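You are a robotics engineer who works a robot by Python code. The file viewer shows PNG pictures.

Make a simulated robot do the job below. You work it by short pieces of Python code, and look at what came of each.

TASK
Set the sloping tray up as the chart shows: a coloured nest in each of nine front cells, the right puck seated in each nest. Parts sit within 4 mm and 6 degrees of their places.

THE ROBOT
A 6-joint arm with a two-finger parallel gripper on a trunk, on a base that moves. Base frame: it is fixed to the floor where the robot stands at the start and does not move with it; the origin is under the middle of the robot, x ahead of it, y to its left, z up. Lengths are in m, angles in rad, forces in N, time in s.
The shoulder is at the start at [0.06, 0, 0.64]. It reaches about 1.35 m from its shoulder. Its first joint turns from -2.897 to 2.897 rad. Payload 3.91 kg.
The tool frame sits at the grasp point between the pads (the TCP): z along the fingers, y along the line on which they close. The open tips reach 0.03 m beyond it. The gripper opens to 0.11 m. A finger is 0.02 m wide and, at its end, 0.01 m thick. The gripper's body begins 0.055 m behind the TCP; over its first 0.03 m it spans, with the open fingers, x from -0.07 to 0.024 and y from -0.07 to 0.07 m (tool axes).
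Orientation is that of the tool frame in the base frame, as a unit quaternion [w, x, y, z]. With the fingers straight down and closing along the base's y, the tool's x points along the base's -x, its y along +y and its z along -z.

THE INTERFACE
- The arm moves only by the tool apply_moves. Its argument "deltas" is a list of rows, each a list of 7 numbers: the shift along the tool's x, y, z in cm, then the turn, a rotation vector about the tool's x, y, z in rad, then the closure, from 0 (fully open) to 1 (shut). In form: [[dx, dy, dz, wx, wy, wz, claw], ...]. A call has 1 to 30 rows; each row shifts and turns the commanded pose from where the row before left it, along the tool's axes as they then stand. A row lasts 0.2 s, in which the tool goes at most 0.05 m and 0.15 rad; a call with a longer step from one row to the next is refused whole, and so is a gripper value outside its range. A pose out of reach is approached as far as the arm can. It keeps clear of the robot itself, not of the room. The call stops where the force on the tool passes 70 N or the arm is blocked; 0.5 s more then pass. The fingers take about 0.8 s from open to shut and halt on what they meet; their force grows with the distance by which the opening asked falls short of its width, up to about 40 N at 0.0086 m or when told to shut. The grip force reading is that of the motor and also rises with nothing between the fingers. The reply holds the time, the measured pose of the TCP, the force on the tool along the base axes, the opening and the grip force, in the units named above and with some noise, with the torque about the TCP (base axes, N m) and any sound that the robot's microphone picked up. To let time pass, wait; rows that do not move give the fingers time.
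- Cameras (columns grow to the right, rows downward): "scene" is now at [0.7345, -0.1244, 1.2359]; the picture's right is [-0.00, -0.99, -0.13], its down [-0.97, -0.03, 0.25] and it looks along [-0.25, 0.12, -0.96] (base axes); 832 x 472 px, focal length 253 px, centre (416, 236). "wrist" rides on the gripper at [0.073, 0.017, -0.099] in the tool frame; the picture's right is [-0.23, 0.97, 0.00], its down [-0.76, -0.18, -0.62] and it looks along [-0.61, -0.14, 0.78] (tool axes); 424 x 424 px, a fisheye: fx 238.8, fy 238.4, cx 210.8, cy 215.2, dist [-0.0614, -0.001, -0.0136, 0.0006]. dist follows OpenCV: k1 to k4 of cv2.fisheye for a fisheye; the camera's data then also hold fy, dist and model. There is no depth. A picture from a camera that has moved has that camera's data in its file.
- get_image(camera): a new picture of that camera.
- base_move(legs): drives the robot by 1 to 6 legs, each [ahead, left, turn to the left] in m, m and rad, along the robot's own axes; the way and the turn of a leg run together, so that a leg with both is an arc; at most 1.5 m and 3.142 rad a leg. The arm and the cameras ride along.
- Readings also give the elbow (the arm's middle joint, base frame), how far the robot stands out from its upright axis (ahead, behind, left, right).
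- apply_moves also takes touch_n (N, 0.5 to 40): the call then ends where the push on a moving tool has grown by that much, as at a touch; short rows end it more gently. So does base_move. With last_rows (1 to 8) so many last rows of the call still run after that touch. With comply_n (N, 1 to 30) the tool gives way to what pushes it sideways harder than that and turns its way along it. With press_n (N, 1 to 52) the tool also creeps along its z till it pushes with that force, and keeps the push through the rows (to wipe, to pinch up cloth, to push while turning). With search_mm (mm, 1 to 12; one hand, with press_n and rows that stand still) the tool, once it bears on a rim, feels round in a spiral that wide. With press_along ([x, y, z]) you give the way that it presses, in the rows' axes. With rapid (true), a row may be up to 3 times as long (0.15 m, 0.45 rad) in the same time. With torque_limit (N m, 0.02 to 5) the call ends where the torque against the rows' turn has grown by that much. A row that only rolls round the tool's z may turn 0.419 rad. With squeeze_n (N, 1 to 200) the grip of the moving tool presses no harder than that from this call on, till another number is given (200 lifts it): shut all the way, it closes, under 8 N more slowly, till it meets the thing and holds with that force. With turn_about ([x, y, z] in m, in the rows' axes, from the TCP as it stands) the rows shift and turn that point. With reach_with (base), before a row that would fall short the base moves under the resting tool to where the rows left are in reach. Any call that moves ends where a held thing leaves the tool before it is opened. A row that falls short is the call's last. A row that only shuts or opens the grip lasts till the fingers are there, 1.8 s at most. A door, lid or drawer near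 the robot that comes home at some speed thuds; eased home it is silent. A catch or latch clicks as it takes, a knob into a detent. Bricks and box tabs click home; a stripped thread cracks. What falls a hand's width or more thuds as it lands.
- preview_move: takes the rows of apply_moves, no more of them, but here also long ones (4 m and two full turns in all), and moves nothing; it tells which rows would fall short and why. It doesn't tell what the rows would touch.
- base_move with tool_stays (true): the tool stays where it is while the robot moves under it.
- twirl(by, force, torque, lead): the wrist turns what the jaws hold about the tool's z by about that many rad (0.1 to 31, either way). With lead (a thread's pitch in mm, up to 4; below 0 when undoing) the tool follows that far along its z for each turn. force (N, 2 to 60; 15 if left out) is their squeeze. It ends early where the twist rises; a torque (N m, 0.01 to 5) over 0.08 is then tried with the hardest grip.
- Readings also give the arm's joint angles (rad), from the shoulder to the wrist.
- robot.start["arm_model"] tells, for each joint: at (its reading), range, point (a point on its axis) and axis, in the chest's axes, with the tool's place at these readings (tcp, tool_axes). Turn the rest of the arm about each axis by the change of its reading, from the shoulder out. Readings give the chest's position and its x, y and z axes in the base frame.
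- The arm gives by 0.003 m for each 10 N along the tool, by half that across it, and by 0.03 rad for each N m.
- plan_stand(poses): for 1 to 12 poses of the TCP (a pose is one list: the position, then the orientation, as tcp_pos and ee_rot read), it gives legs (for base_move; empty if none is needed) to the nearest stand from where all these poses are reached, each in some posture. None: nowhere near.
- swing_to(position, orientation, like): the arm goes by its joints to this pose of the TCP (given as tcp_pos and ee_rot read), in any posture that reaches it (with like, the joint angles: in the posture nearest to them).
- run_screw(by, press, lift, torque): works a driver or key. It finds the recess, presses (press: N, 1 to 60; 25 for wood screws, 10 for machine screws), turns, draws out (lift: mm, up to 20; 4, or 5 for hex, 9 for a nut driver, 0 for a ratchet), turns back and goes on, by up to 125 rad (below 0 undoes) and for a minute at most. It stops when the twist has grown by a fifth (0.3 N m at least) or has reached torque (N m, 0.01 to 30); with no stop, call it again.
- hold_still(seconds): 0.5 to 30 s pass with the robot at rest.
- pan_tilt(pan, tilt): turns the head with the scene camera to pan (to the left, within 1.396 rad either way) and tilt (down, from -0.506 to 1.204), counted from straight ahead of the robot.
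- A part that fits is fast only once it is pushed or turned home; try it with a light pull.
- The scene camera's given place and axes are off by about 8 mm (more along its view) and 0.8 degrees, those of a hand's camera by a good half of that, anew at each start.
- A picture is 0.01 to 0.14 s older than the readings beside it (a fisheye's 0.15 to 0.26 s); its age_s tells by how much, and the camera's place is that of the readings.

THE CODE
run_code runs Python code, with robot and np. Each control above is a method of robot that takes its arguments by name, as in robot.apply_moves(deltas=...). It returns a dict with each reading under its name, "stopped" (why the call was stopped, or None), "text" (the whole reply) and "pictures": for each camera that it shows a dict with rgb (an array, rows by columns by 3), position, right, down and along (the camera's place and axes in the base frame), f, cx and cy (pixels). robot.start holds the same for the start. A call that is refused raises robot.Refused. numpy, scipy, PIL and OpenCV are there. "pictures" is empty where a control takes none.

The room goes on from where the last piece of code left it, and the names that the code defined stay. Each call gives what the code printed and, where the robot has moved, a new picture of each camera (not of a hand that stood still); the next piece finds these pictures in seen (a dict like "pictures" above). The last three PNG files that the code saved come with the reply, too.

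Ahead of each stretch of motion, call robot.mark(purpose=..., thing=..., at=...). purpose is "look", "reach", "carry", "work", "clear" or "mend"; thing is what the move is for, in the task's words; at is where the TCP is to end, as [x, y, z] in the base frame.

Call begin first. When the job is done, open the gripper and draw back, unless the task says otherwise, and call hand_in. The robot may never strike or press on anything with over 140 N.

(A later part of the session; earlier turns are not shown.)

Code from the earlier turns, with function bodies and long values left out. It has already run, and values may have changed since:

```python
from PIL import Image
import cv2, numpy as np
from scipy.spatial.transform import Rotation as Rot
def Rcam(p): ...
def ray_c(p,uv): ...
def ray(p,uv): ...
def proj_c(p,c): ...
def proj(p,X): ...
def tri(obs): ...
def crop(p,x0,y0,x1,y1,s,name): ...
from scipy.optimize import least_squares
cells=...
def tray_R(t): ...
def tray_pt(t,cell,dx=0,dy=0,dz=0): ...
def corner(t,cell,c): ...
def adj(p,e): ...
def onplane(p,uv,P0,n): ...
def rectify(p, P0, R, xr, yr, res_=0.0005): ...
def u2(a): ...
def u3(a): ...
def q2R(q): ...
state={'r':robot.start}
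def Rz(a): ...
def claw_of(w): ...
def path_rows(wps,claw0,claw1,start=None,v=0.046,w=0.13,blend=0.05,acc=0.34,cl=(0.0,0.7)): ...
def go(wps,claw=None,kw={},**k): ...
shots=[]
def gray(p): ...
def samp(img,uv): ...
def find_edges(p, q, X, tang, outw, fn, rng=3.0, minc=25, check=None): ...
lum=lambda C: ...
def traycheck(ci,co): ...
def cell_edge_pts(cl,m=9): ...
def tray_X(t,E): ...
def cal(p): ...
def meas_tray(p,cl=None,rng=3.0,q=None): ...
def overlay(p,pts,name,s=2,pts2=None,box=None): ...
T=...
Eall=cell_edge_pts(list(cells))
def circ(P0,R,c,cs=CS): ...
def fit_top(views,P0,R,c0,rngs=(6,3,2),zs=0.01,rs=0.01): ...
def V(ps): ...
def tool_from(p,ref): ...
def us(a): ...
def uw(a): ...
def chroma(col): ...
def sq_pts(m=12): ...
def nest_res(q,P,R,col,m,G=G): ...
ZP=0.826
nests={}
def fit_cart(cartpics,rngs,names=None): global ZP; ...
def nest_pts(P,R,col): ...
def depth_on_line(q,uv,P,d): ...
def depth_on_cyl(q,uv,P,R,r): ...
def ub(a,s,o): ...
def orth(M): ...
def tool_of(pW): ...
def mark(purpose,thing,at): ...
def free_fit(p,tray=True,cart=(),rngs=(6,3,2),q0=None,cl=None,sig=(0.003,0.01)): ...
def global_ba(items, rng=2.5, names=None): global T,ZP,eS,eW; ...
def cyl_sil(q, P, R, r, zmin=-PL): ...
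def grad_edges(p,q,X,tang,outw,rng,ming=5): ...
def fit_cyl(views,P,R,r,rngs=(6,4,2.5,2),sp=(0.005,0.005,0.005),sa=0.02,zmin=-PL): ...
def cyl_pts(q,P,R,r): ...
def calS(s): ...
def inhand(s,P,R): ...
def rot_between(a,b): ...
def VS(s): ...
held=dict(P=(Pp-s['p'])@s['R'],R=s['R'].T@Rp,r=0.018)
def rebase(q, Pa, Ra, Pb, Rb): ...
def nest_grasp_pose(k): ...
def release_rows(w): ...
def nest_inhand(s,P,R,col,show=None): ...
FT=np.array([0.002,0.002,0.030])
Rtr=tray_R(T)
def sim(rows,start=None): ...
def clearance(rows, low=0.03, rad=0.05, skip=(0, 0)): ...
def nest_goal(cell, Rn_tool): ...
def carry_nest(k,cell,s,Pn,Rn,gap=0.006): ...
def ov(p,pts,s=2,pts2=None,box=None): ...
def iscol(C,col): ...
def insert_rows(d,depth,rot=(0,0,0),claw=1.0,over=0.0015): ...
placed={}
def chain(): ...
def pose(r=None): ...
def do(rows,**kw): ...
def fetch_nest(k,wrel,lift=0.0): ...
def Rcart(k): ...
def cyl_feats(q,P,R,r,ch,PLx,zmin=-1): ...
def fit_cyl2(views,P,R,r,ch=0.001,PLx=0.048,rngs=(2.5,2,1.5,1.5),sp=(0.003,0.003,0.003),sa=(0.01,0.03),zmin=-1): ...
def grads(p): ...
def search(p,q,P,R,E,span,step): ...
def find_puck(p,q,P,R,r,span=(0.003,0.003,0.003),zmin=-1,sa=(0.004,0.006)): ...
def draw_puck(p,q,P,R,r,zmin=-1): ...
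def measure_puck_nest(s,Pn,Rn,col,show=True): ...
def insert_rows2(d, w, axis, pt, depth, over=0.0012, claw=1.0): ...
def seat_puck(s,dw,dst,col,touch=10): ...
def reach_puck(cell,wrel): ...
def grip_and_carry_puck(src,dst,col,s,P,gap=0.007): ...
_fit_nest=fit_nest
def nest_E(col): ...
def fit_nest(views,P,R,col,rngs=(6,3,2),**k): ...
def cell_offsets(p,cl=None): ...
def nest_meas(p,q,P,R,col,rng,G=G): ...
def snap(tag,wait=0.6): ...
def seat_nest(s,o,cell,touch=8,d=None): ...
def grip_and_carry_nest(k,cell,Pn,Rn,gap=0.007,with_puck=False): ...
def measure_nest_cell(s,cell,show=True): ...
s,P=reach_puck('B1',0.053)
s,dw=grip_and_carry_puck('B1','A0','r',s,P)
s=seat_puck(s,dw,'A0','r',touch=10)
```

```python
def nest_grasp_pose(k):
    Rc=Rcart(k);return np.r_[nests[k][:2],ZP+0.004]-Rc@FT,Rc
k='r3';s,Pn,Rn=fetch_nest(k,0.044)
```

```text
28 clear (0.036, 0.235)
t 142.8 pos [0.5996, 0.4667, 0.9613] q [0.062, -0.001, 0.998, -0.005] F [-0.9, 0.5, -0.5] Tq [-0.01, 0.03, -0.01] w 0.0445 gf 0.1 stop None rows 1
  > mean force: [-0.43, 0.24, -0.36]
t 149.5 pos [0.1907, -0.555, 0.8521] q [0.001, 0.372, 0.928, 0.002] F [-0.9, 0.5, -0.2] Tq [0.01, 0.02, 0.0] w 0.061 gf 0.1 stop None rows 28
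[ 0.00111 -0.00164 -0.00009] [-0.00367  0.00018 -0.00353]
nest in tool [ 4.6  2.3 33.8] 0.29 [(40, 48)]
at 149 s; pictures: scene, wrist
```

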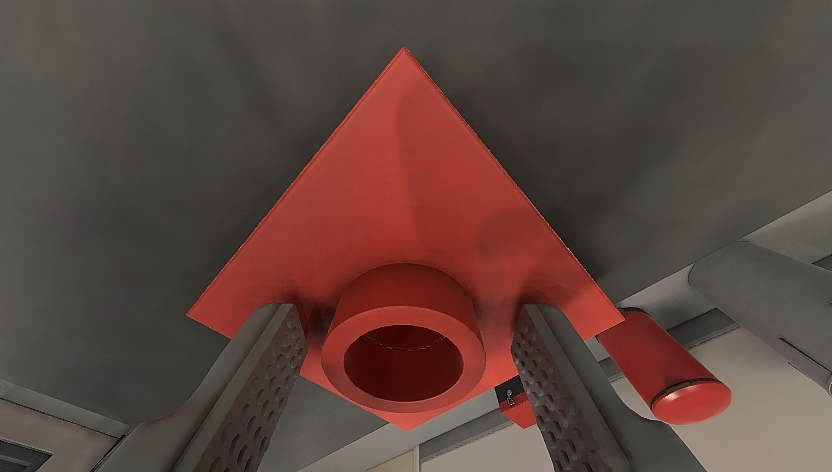

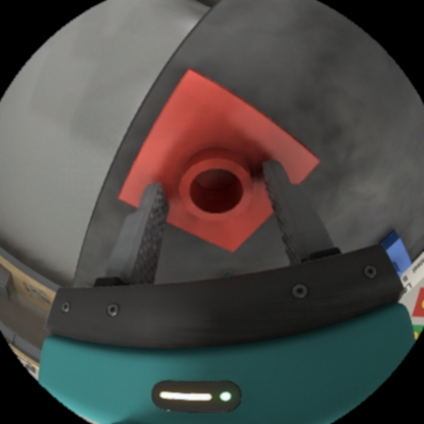

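```python
s,o=grip_and_carry_nest(k,'B1',Pn,Rn)
```

```text
t 150.4 pos [0.1903, -0.5548, 0.8519] q [-0.001, 0.371, 0.929, 0.002] F [-0.5, 0.3, 0.5] Tq [-0.01, -0.02, 0.02] w 0.0411 gf 39.8 stop None rows 1
  > mean force: [-0.41, 0.18, 0.07]
held [ 3.   1.8 33.8] [-0.00805  0.00239 -0.99996] 0.21 [(38, 48)]
25 clear (0.039, 0.212)
t 156.5 pos [0.6892, 0.1938, 0.9738] q [0.065, -0.002, 0.998, 0.0] F [-0.3, 0.0, -2.1] Tq [0.0, 0.0, -0.04] w 0.0411 gf 39.7 stop None rows 25
[-0.00041 -0.0003   0.00032] [ 0.00392 -0.00019  0.00287]
S cam [ 0.1  0.9 -0.3] 0.12 39 | bottom rel cell mouth [ 0.13  0.45 -7.4 ] turn needed [-0.0028 -0.0003 -0.0031] 0.16 [(39, 48)] in hand [ 2.8  1.8 33.5]
W [ 0.06  0.91 -7.4 ] 30 0.19 0.25 [(41, 48)]
at 157 s; pictures: scene, wrist, S.png, W.png
```

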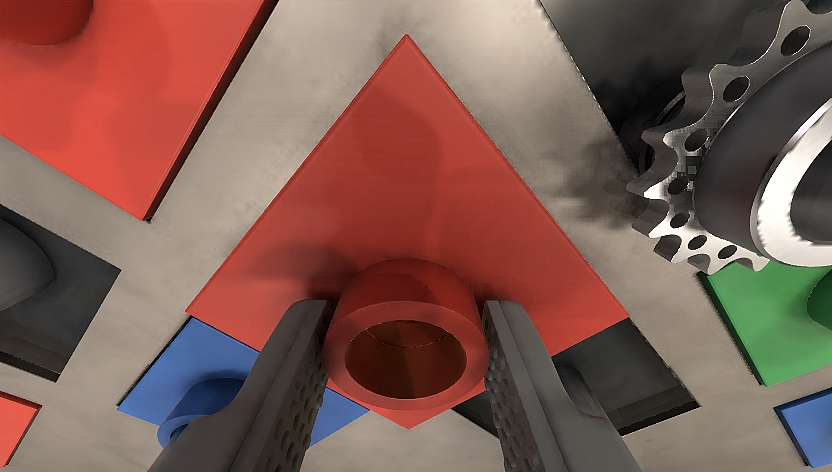

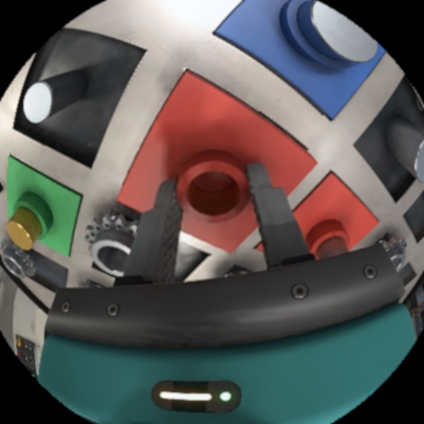

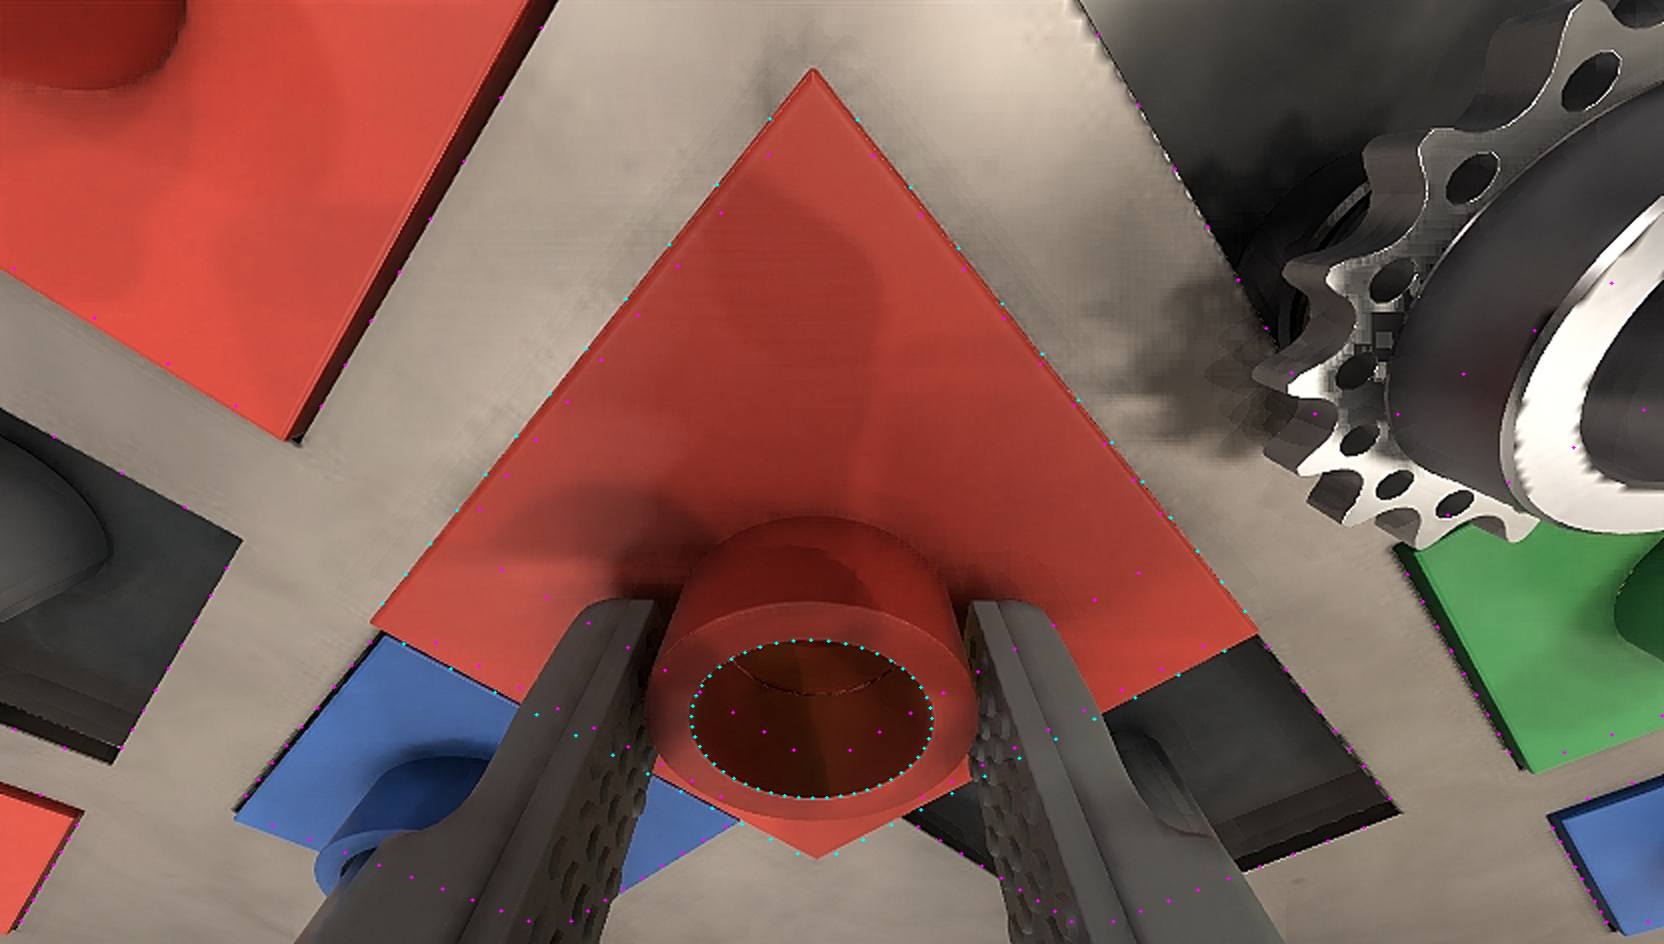

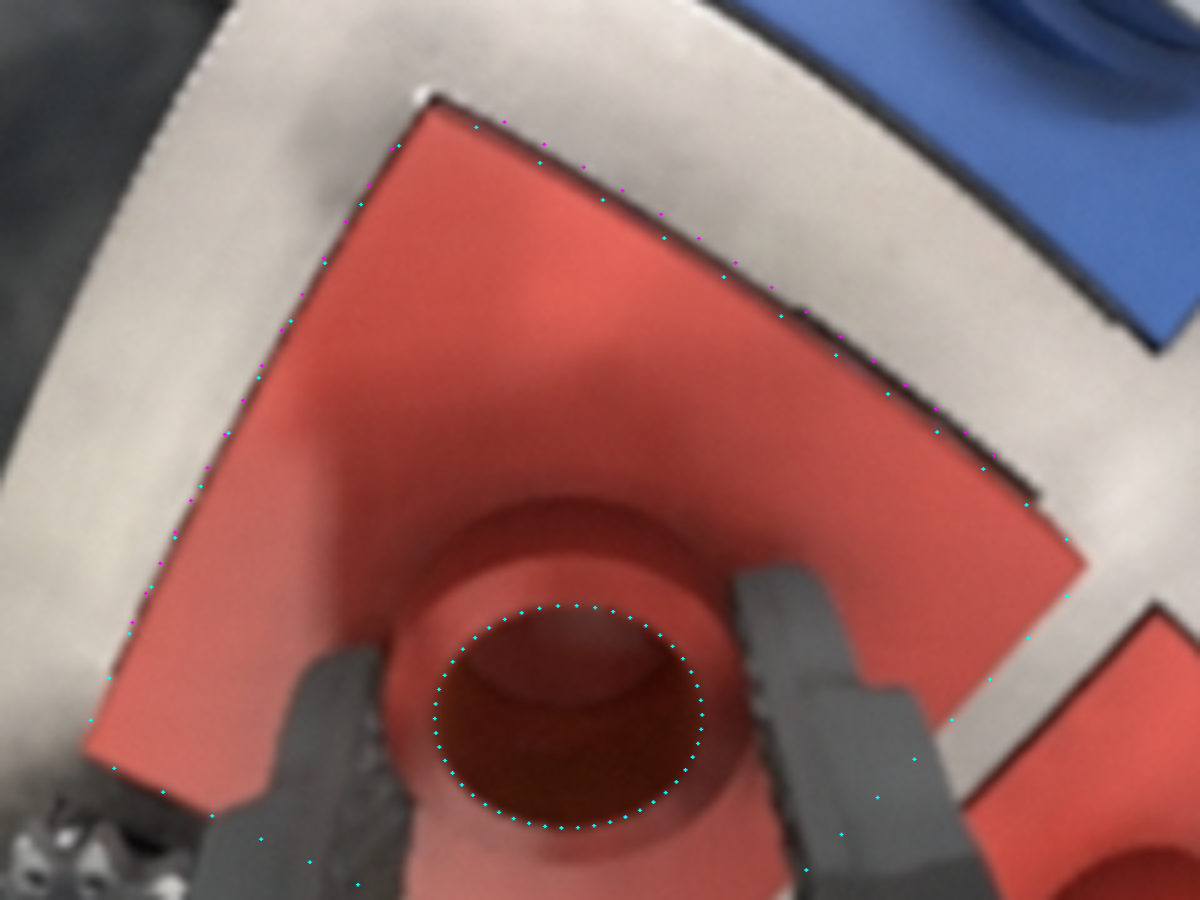

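```python
s=seat_nest(s,o,'B1')
```

```text
t 158.5 pos [0.6918, 0.1933, 0.953] q [0.062, -0.006, 0.998, 0.002] F [1.4, -0.9, 1.8] Tq [-0.14, 0.17, 0.02] w 0.0411 gf 39.5 stop None rows 8
moved [-0.7 -0.7 20.1] wanted [-0.1 -0.6 20.4]
S cam [ 0.1  0.8 -0.3] 0.05 32 | bottom rel cell mouth [-0.25 -0.01 12.73] turn needed [ 0.0022 -0.0069  0.0049] 0.21 [(39, 48)] in hand [ 2.8  1.8 33.5]
W [ 0.33  0.   12.73] 30 0.11 0.2 [(41, 48)]
IN [0.00028 0.00004]
at 159 s; pictures: scene, wrist
```

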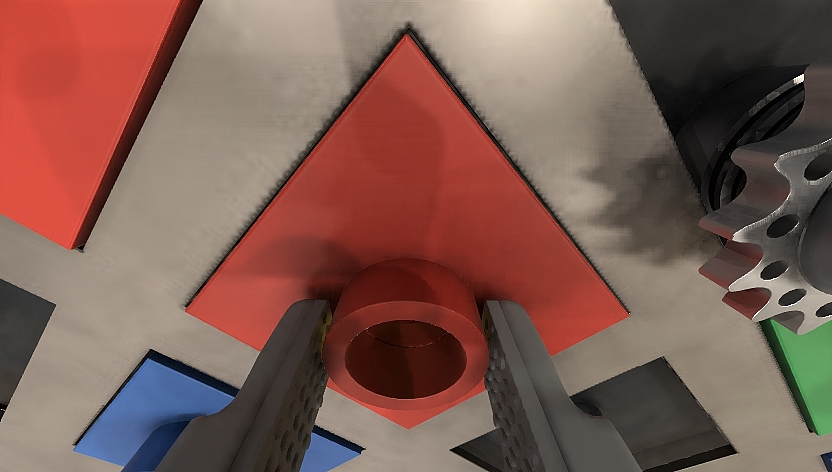

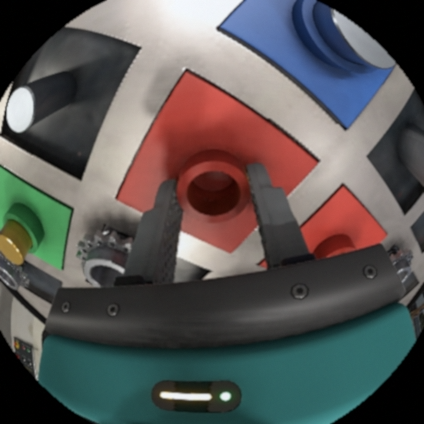

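```python
placed['B1']=np.array([0.0002,-0.0008])
s,P=reach_puck('A2',0.053)
```

```text
t 159.7 pos [0.6917, 0.1934, 0.9534] q [0.062, -0.007, 0.998, 0.002] F [0.6, -0.6, 0.8] Tq [0.02, 0.04, 0.02] w 0.0532 gf 0.1 stop None rows 1
  > mean force: [0.1, 0.39, -0.39]
t 162.0 pos [0.5996, 0.1042, 0.9544] q [0.062, -0.003, 0.998, 0.0] F [-0.4, 0.5, 0.1] Tq [0.0, -0.03, 0.02] w 0.0532 gf 0.0 stop None rows 9
[-0.00005 -0.00081 -0.0011 ] [-0.00074 -0.00148 -0.00436]
puck top in tool [ 0.5  2.9 11.7] in cell [ 2.6  2.2 36.7] 0.12 [255] 249
at 162 s; pictures: scene, wrist, a.png
```

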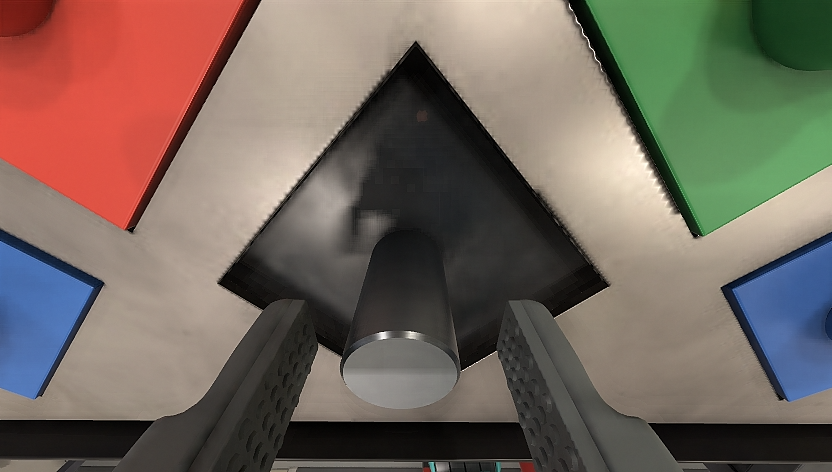

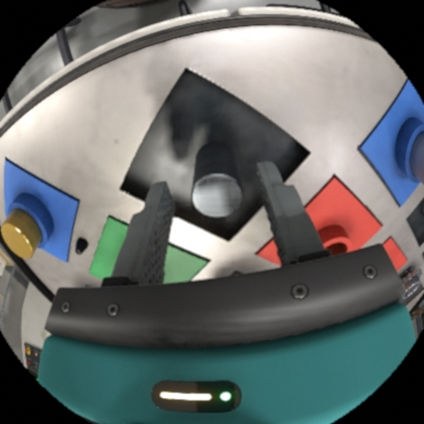

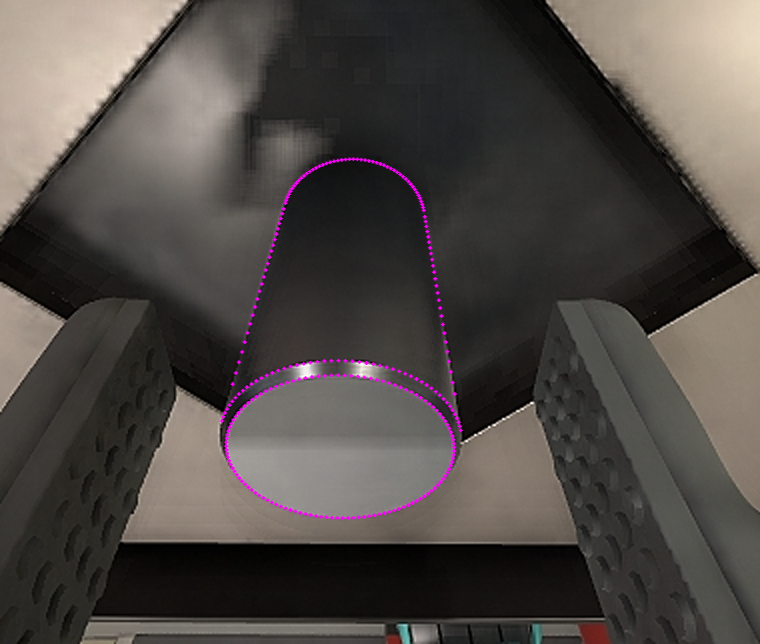

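```python
s,dw=grip_and_carry_puck('A2','B1','r',s,P)
```

```text
t 162.9 pos [0.5994, 0.1038, 0.9544] q [0.062, -0.002, 0.998, -0.001] F [0.9, 0.3, 0.6] Tq [-0.06, -0.04, 0.01] w 0.0283 gf 40.2 stop None rows 1
  > mean force: [-0.16, -0.18, 0.2]
held [ 0.5  1.6 11.5] [-0.00112 -0.01827 -0.99983] 0.12 [239] 226
t 165.6 pos [0.6835, 0.1942, 1.0024] q [0.061, -0.003, 0.998, 0.0] F [0.1, 0.1, -2.4] Tq [-0.01, -0.02, 0.0] w 0.0283 gf 39.8 stop None rows 8
[ 0.00064  0.00018 -0.00025] [-0.00052  0.00088 -0.00449]
nest [0.69336 0.19464 0.91941] 0.14 [(39, 27)] W diff [ 0.64 -0.28 -0.13] 0.13 [(34, 23)]
bottom rel bore (tool axes, mm) [-0.46  1.29 -6.7 ] turn [ 0.0182 -0.0015 -0.    ] 0.12 [256] 241 top in hand [ 0.5  1.6 11.5] [-0.002 -0.018]
nest in cell [ 0.1 -1.   2. ] [0.08 0.04 0.31]
at 166 s; pictures: scene, wrist, a.png
```

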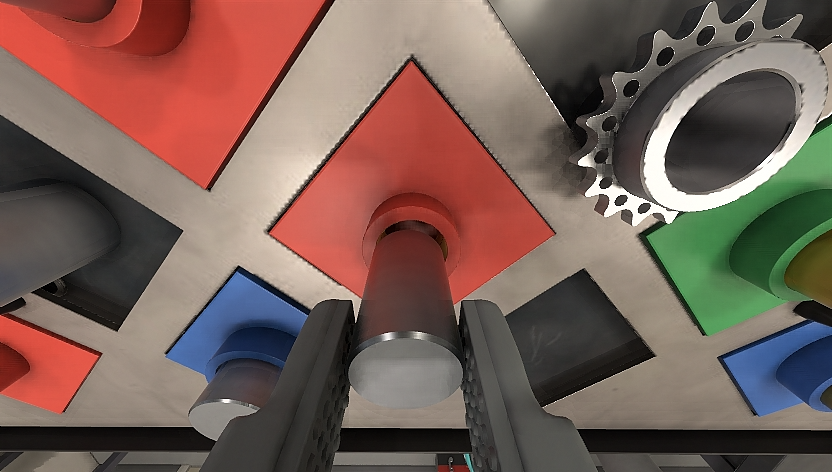

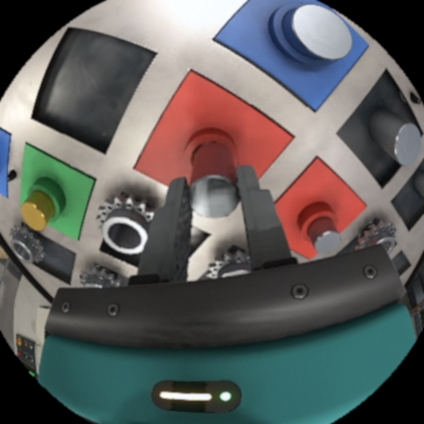

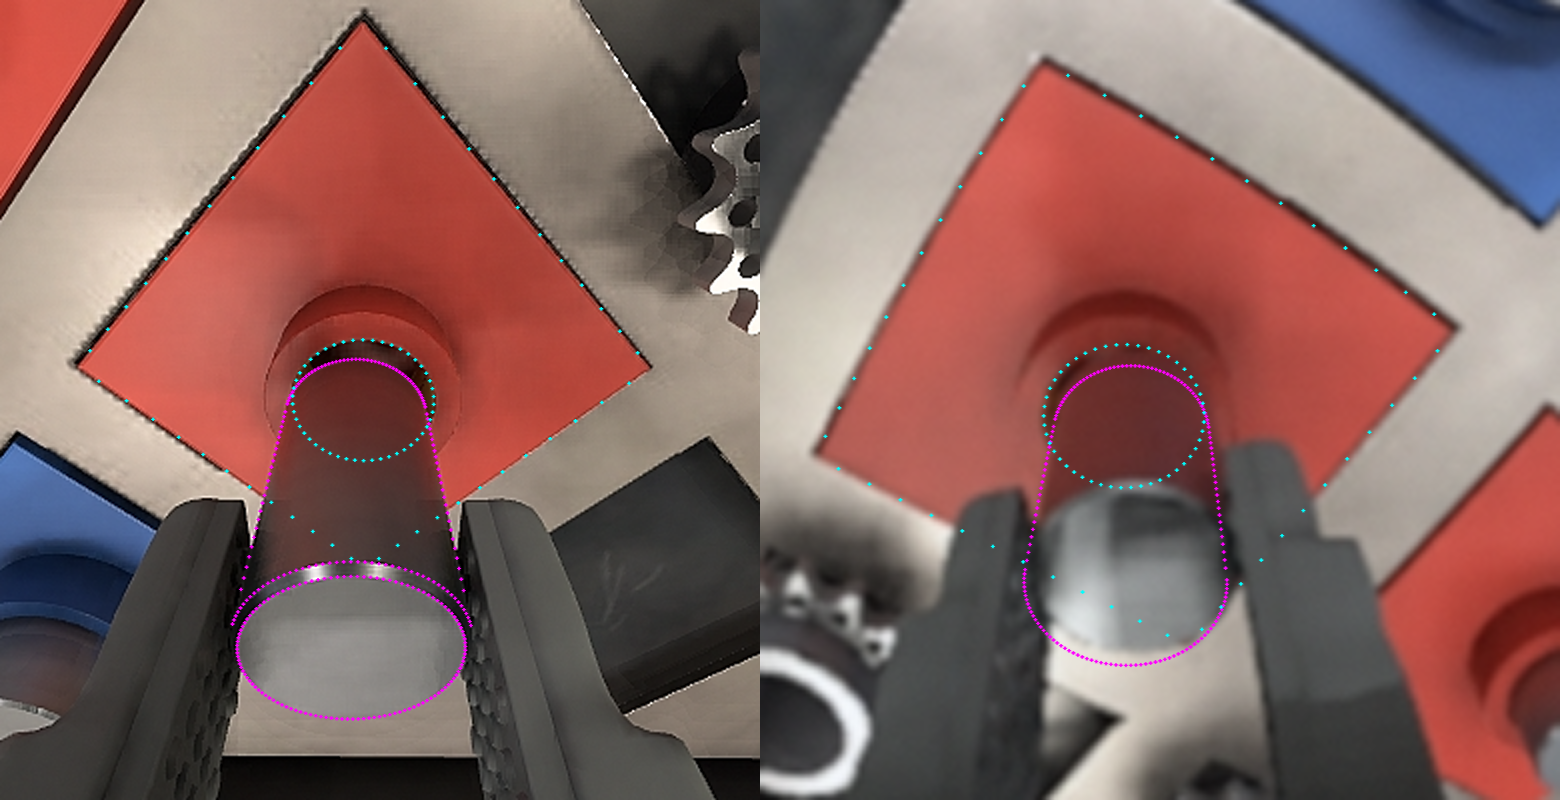

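```python
s=seat_puck(s,dw,'B1','r',touch=10)
```

```text
t 167.9 pos [0.687, 0.1928, 0.9708] q [0.061, 0.001, 0.998, -0.008] F [0.8, 1.4, 4.8] Tq [0.02, -0.02, 0.02] w 0.0283 gf 40.1 stop None rows 11
moved [ 0.7 -0.1 31.8] wanted [ 0.5 -1.3 34.2]
puck top in cell [ 0.4 -1.5 43.1] [-0.006  0.001  1.   ] 0.1 [206] 199
at 168 s; pictures: scene, wrist
```

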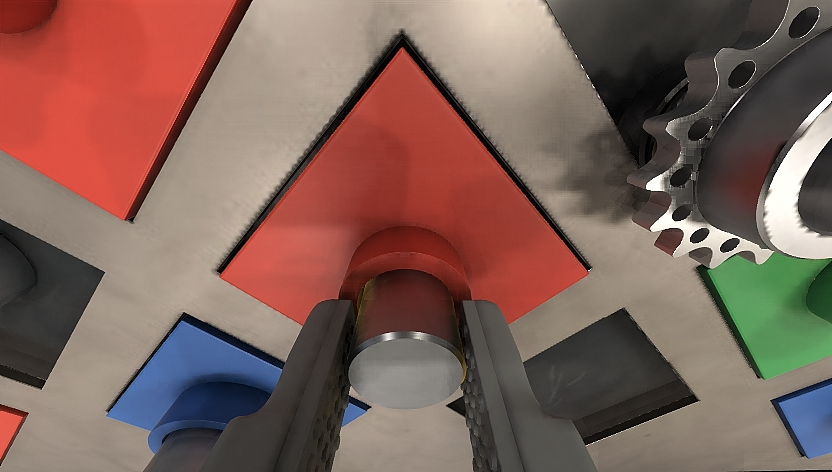

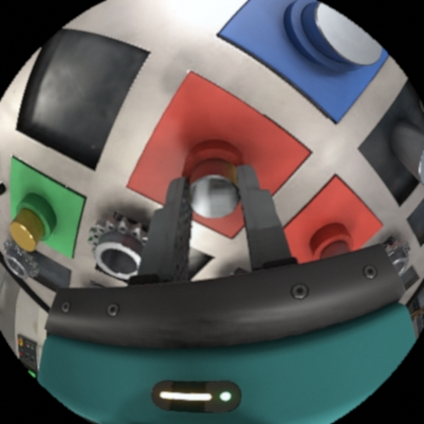

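```python
k='g2';s,Pn,Rn=fetch_nest(k,0.044)
```

```text
24 clear (0.035, 0.039)
t 168.9 pos [0.6873, 0.1923, 0.9705] q [0.06, 0.001, 0.998, -0.008] F [-0.1, 0.2, 0.0] Tq [0.0, 0.0, 0.0] w 0.044 gf 0.1 stop None rows 1
  > mean force: [0.41, 0.38, -0.18]
t 174.8 pos [0.4351, -0.6776, 0.8502] q [0.0, 0.483, 0.875, 0.0] F [-0.8, 0.6, -0.1] Tq [-0.01, 0.01, -0.01] w 0.0693 gf 0.0 stop None rows 24
[ 0.00181 -0.00061 -0.00085] [-0.00016  0.00083 -0.00592]
nest in tool [ 3.9  1.3 33. ] 0.19 [(22, 31)]
at 175 s; pictures: scene, wrist
```

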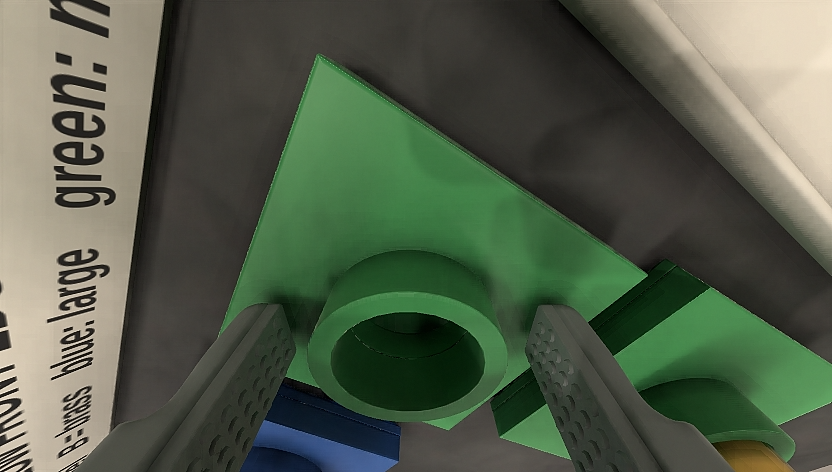

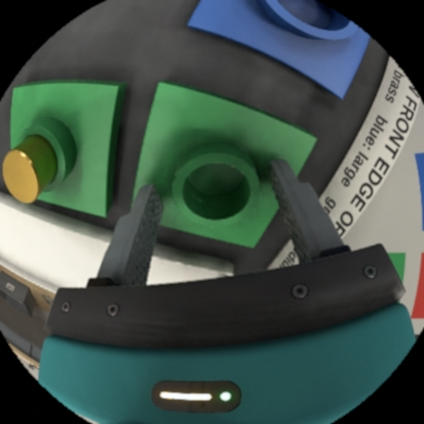

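```python
s,o=grip_and_carry_nest(k,'A2',Pn,Rn)
```

```text
t 175.7 pos [0.4349, -0.6772, 0.8505] q [-0.001, 0.483, 0.875, 0.0] F [0.6, 0.0, -1.0] Tq [-0.02, -0.01, 0.0] w 0.049 gf 40.1 stop None rows 1
  > mean force: [0.32, 0.08, -0.28]
held [ 2.7  1.4 33.7] [ 0.00072 -0.0022  -1.     ] 0.1 [(25, 23)]
23 clear (0.037, 0.045)
t 181.6 pos [0.5986, 0.1035, 0.9622] q [0.058, 0.12, 0.991, 0.007] F [-0.1, 0.2, -1.8] Tq [0.01, -0.03, -0.01] w 0.049 gf 39.9 stop None rows 23
[0.00043 0.00006 0.00002] [0.00032 0.00344 0.00245]
Traceback (most recent call last):
  File "code76", line 1, in <module>
    s,o=grip_and_carry_nest(k,'A2',Pn,Rn)
        ~~~~~~~~~~~~~~~~~~~^^^^^^^^^^^^^^
  File "code57", line 19, in grip_and_carry_nest
    return s,measure_nest_cell(s,cell)
             ~~~~~~~~~~~~~~~~~^^^^^^^^
  File "code64", line 7, in measure_nest_cell
    sh=search(s['S'],q0,T[:3],Rtr,Es,(0.002,0.003,0.0008),0.0002)-T[:3];q0=dict(q0);q0['position']=q0['position']-sh
       ~~~~~~^^^^^^^^^^^^^^^^^^^^^^^^^^^^^^^^^^^^^^^^^^^^^^^^^^^^
  File "code44", line 11, in search
    a=cv2.remap(gx,U[...,0],U[...,1],cv2.INTER_LINEAR);b=cv2.remap(gy,U[...,0],U[...,1],cv2.INTER_LINEAR)
cv2.error: OpenCV(4.12.0) /io/opencv/modules/imgproc/src/imgwarp.cpp:1703: error: (-215:Assertion failed) !_map1.empty() in function 'remap'
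at 182 s; pictures: scene, wrist
```

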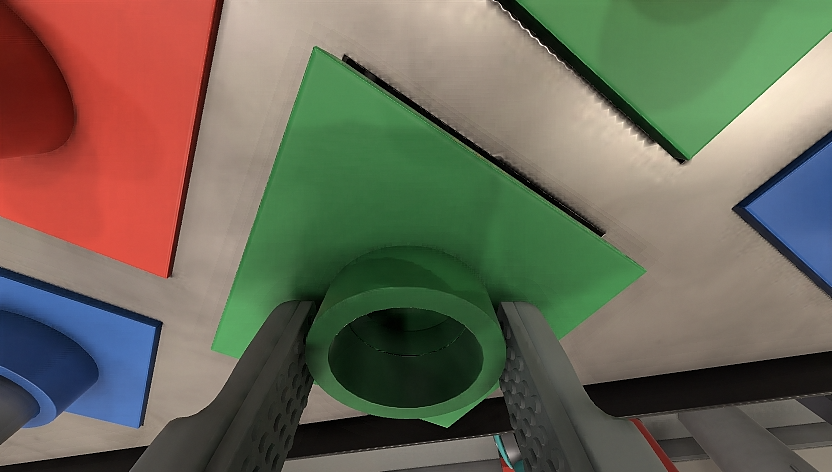

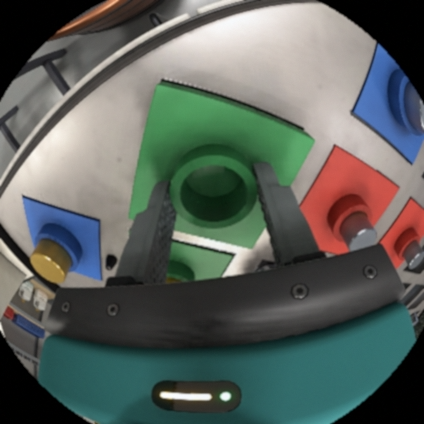

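```python
def tray_cam(p,cell=None,q0=None):
    q0=q0 or cal(p);E=cell_edge_pts(list(cells),11);X=tray_X(T,E);z=0*E[:,:1]
    tg=np.c_[E[:,4:6],z]@Rtr.T;ow=np.c_[E[:,6:8],z]@Rtr.T
    uv=proj(q0,X);cz=(X-q0['position'])@q0['along']
    keep=(cz>0.02)&(uv[:,0]>10)&(uv[:,0]<822)&(uv[:,1]>10)&(uv[:,1]<462)&(np.linalg.norm(X-q0['position'],axis=1)<0.45)
    facing=((q0['position']-X)*ow).sum(1)>0.002
    for c in list(placed)+([cell] if cell else []): keep&=~((E[:,0]==cells[c][0])&(E[:,1]==cells[c][1]))|facing
    X,tg,ow=X[keep],tg[keep],ow[keep];e=np.zeros(6)
    for rng in(7,4,2.5,2):
        q=adj(q0,e);uv,n,ok=find_edges(p,q,X,tg,ow,lambda C:C.min(-1),rng,35,lambda ci,co:(np.ptp(co,axis=-1)<50)&(co.mean(-1)>90))
        f=least_squares(lambda e:np.r_[((proj(adj(q0,e),X[ok])-uv[ok])*n[ok]).sum(1)/(0.4 if rng<3 else 1),e[:3]/[0.0012,0.0008,0.0005],e[3:]/0.001],e,loss='cauchy',x_scale=0.001);e=f.x
    return adj(q0,e),e,np.median(abs(f.fun))*.4,int(ok.sum())
def measure_nest_cell(s,cell,show=True):
    out=[]
    q,e,m,n=tray_cam(s['S'],cell)
    dq=q['position']-cal(s['S'])['position']
    P,R,m2,n2=fit_nest([(s['S'],q)],s['p']+dq+s['R']@held['P'],s['R']@held['R'],held['col'],rngs=(12,6,2.5,2),sp=(0.001,0.001,0.001),sa=(0.004,0.004,0.005))
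    Rg=nest_goal(cell,held['R']);d=(P-R[:,2]*0.015-tray_pt(T,cell))@s['R'];w=Rot.from_matrix(Rg@R.T).as_rotvec()@s['R'];state['dq']=dq
    print('S cam',np.round(dq*1000,1),round(m,2),n,'| bottom rel cell mouth',np.round(d*1000,2),'turn needed',np.round(w,4),round(m2,2),n2,'in hand',np.round((P-dq-s['p'])@s['R']*1000,1));out.append((d,w))
    if show: Image.fromarray(ov(s['S'],proj(q,tray_X(T,Eall)),2,proj(q,nest_pts(P,R,held['col'])),(0,0,832,472))).save('S.png')
    qw=cal(s['W']);P2,R2,m2,n2=_fit_nest([(s['W'],qw)],P,R,held['col'],rngs=(7,3,2),sp=(0.003,0.003,0.002),sa=(0.001,0.001,0.002))
    q1=rebase(qw,P2,R2,P,R);x=np.zeros(2)
    E=cell_edge_pts([cell],15);X=tray_X(T,E);keep=(np.c_[E[:,6:8],0*E[:,0]]@Rtr.T)@s['R'][:,0]>0.6;E=E[keep];X=X[keep];z=np.zeros((len(E),1))
    for rng in(4,2,2):
        uv,n_,ok=find_edges(s['W'],q1,X+s['R']@np.r_[x,0],np.c_[E[:,4:6],z]@Rtr.T,np.c_[E[:,6:8],z]@Rtr.T,lambda C:C.min(-1),rng,30,lambda ci,co:(np.ptp(co,axis=-1)<50)&(co.mean(-1)>95))
        f=least_squares(lambda x:np.r_[(((proj(q1,X[ok]+s['R']@np.r_[x,0])-uv[ok])*n_[ok]).sum(1))/0.4,x/0.002],x,loss='cauchy',x_scale=0.001);x=f.x
    d2=d-np.r_[x,0];print('W',np.round(d2*1000,2),ok.sum(),round(np.median(abs(f.fun))*.4,2),round(m2,2),n2);out.append((d2,w))
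    if show: Image.fromarray(ov(s['W'],proj(q1,X+s['R']@np.r_[x,0]),5,proj(q1,nest_pts(P,R,held['col'])),(100,50,340,230))).save('W.png')
    return out
s=shots[-1];print(s['tag']);o=measure_nest_cell(s,'A2')
```

```text
above A2
S cam [ 0.1  0.2 -0.3] 0.09 44 | bottom rel cell mouth [-0.33  0.6  -7.09] turn needed [-0.0012 -0.0027 -0.0035] 0.17 [(35, 44)] in hand [ 2.6  1.7 33.2]
W [ 0.19  0.9  -7.09] 15 0.08 0.17 [(39, 43)]
at 182 s; pictures: S.png, W.png
```

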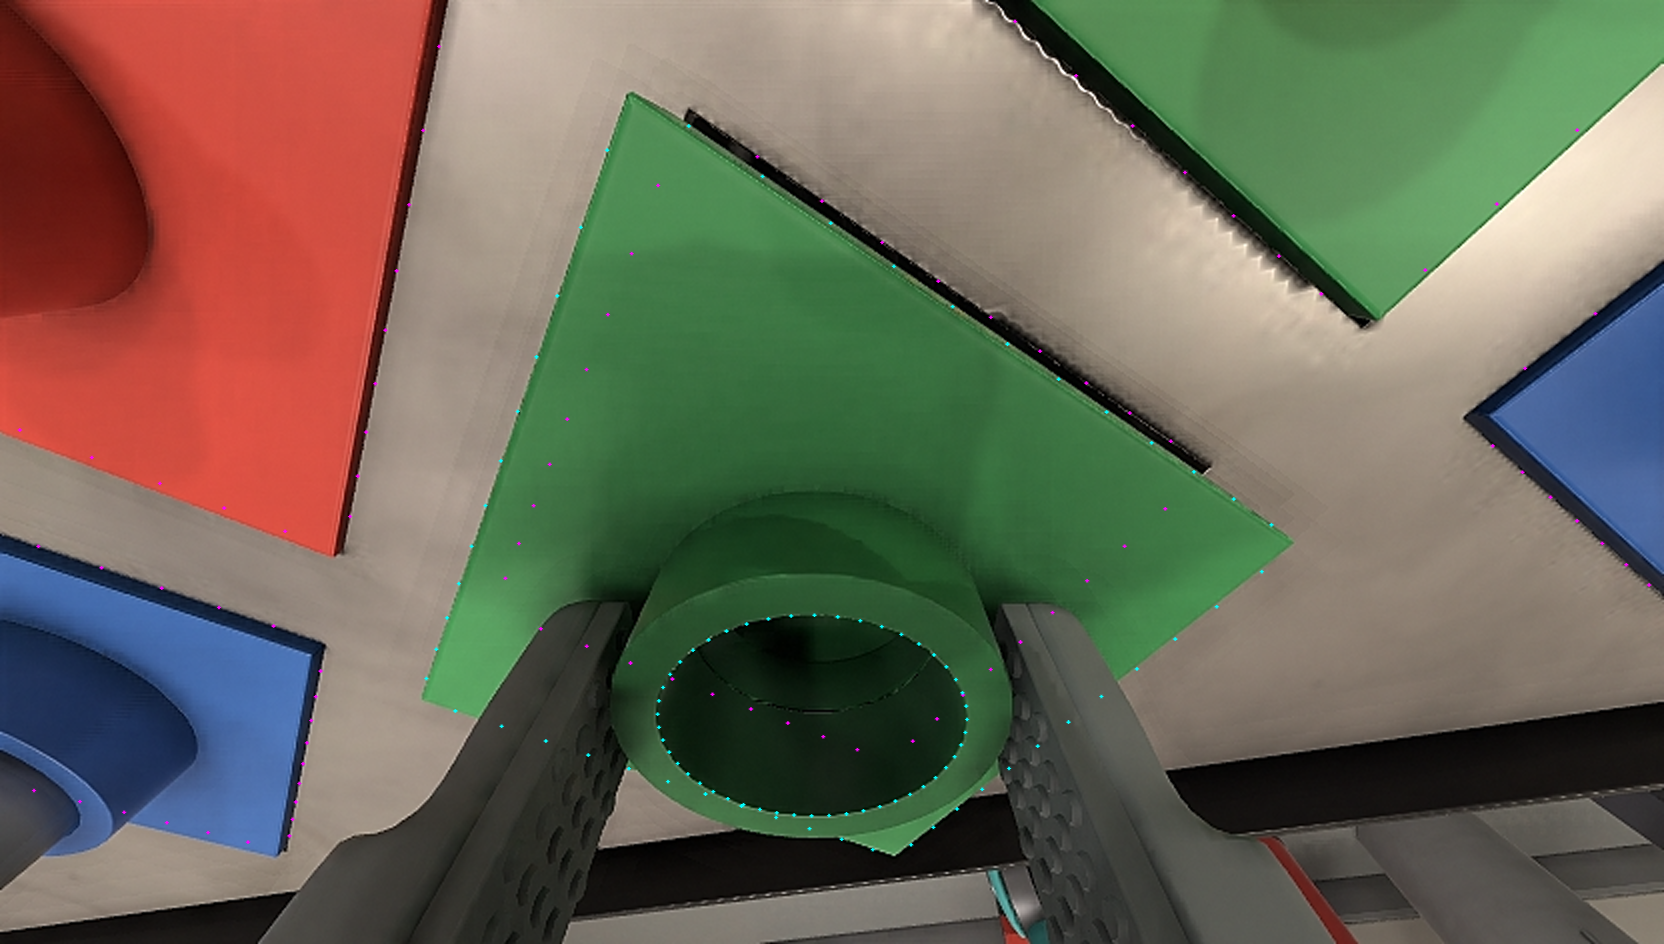

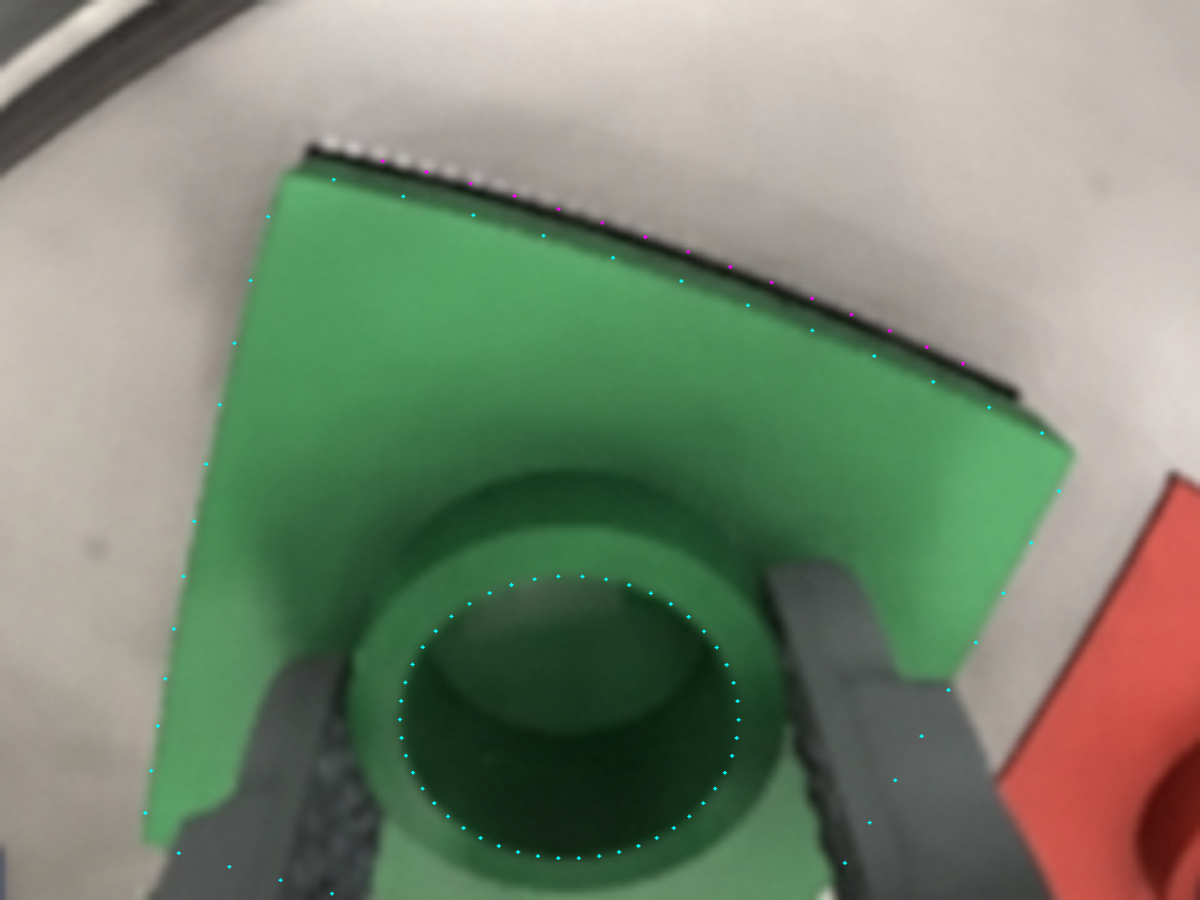

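```python
s=seat_nest(s,o,'A2')
if 'A2' in placed: placed['A2']=placed['A2']-(state['dq']@Rtr)[:2]
```

```text
t 183.6 pos [0.6016, 0.1007, 0.9419] q [0.059, 0.117, 0.991, 0.007] F [1.4, -1.4, 2.8] Tq [0.09, 0.05, -0.02] w 0.049 gf 39.7 stop None rows 8
moved [-0.3 -0.5 20. ] wanted [ 0.2 -0.7 20.1]
S cam [ 0.5 -0.5  0.1] 0.1 29 | bottom rel cell mouth [-0.95 -0.34 12.61] turn needed [ 0.0011 -0.0026  0.0085] 0.19 [(27, 42)] in hand [ 2.8  1.7 33.3]
W [ 0.02  0.19 12.61] 15 0.11 0.16 [(39, 44)]
IN [ 0.00079 -0.00056]
at 184 s; pictures: scene, wrist
```

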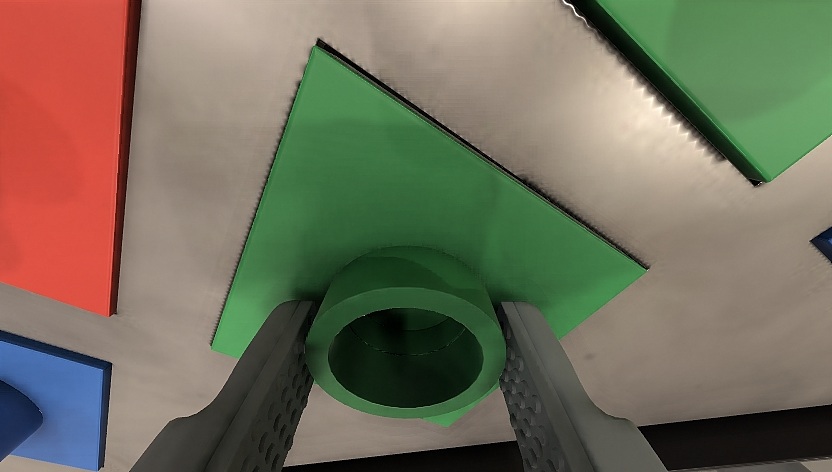

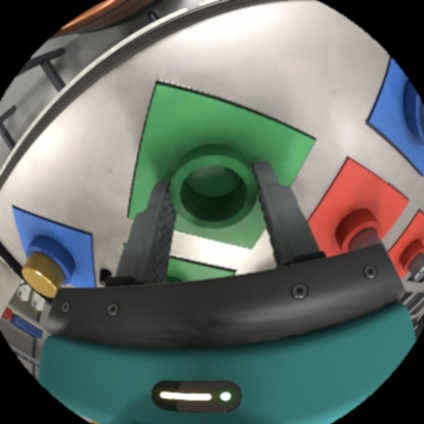

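```python
s,P=reach_puck('C0',0.061)
```

```text
t 184.6 pos [0.6009, 0.1022, 0.9403] q [0.061, 0.117, 0.991, 0.006] F [0.5, 0.5, 0.4] Tq [-0.01, 0.01, -0.02] w 0.061 gf 0.0 stop None rows 1
  > mean force: [0.31, 0.09, 0.48]
t 188.7 pos [0.7683, 0.4738, 0.9756] q [0.059, -0.002, 0.998, 0.002] F [-0.5, -0.4, 0.0] Tq [0.01, 0.0, 0.0] w 0.0601 gf 0.0 stop None rows 15
[ 0.00057  0.00001 -0.00069] [-0.00232  0.00312 -0.00262]
puck top in tool [ 1.1  1.1 12.1] in cell [-10.3   5.8  36.7] 0.12 [251] 243
at 189 s; pictures: scene, wrist, a.png
```

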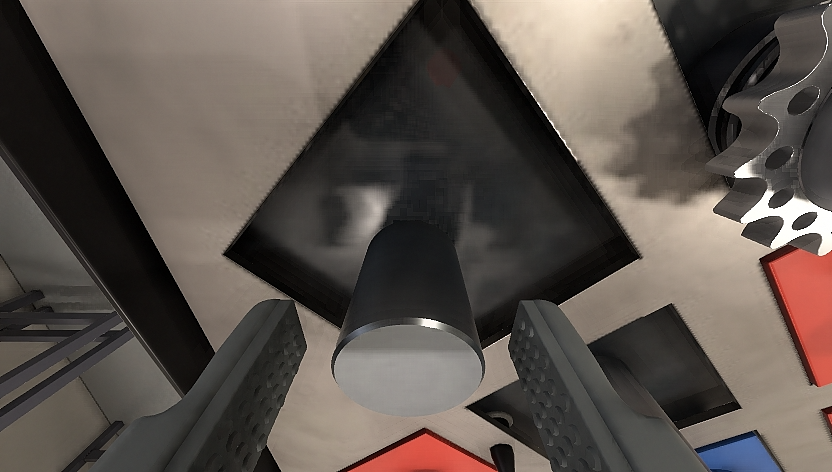

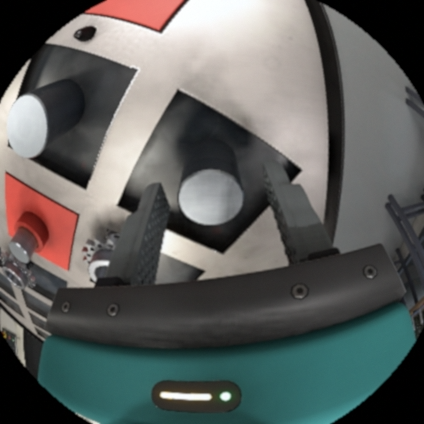

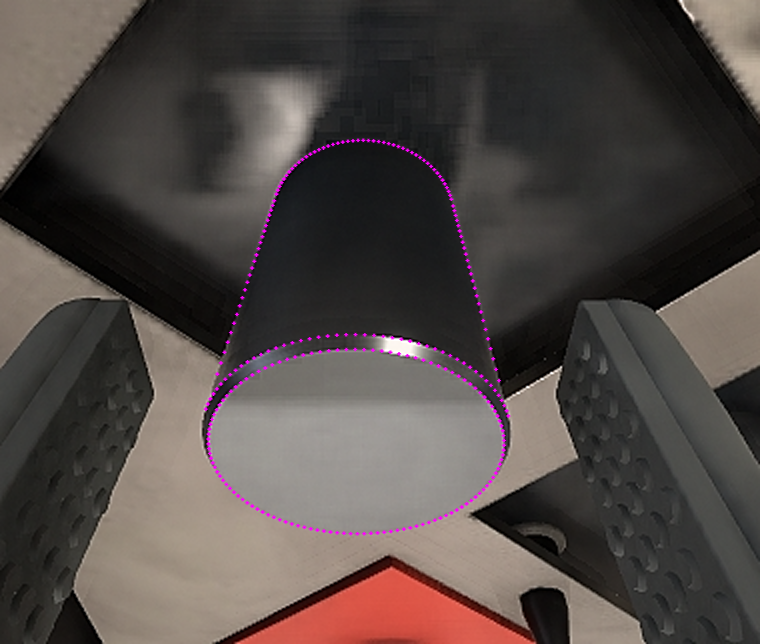

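```python
s,dw=grip_and_carry_puck('C0','A2','g',s,P)
```

```text
t 189.6 pos [0.7683, 0.4735, 0.9758] q [0.058, -0.002, 0.998, 0.002] F [-0.1, -1.4, 1.7] Tq [0.08, -0.04, 0.0] w 0.0362 gf 39.9 stop None rows 1
  > mean force: [-0.06, -0.1, 0.97]
held [ 1.1  1.8 12.4] [ 0.00431  0.00213 -0.99999] 0.1 [250] 238
t 193.4 pos [0.5945, 0.1027, 0.994] q [0.058, -0.002, 0.998, 0.0] F [-0.1, -0.5, -3.5] Tq [-0.02, 0.01, 0.03] w 0.0362 gf 39.6 stop None rows 14
[0.00079 0.00017 0.00035] [-0.00109  0.00594 -0.00264]
nest [0.60293 0.10427 0.90852] 0.15 [(37, 19)] W diff [ 0.23  0.61 -1.05] 0.12 [(33, 28)]
bottom rel bore (tool axes, mm) [-0.76  0.4  -7.15] turn [-0.0067  0.0019 -0.    ] 0.1 [249] 241 top in hand [ 1.1  1.8 12.3] [0.004 0.002]
nest in cell [ 0.1 -0.3  2.1] [ 0.4  -0.05  0.37]
at 193 s; pictures: scene, wrist, a.png
```

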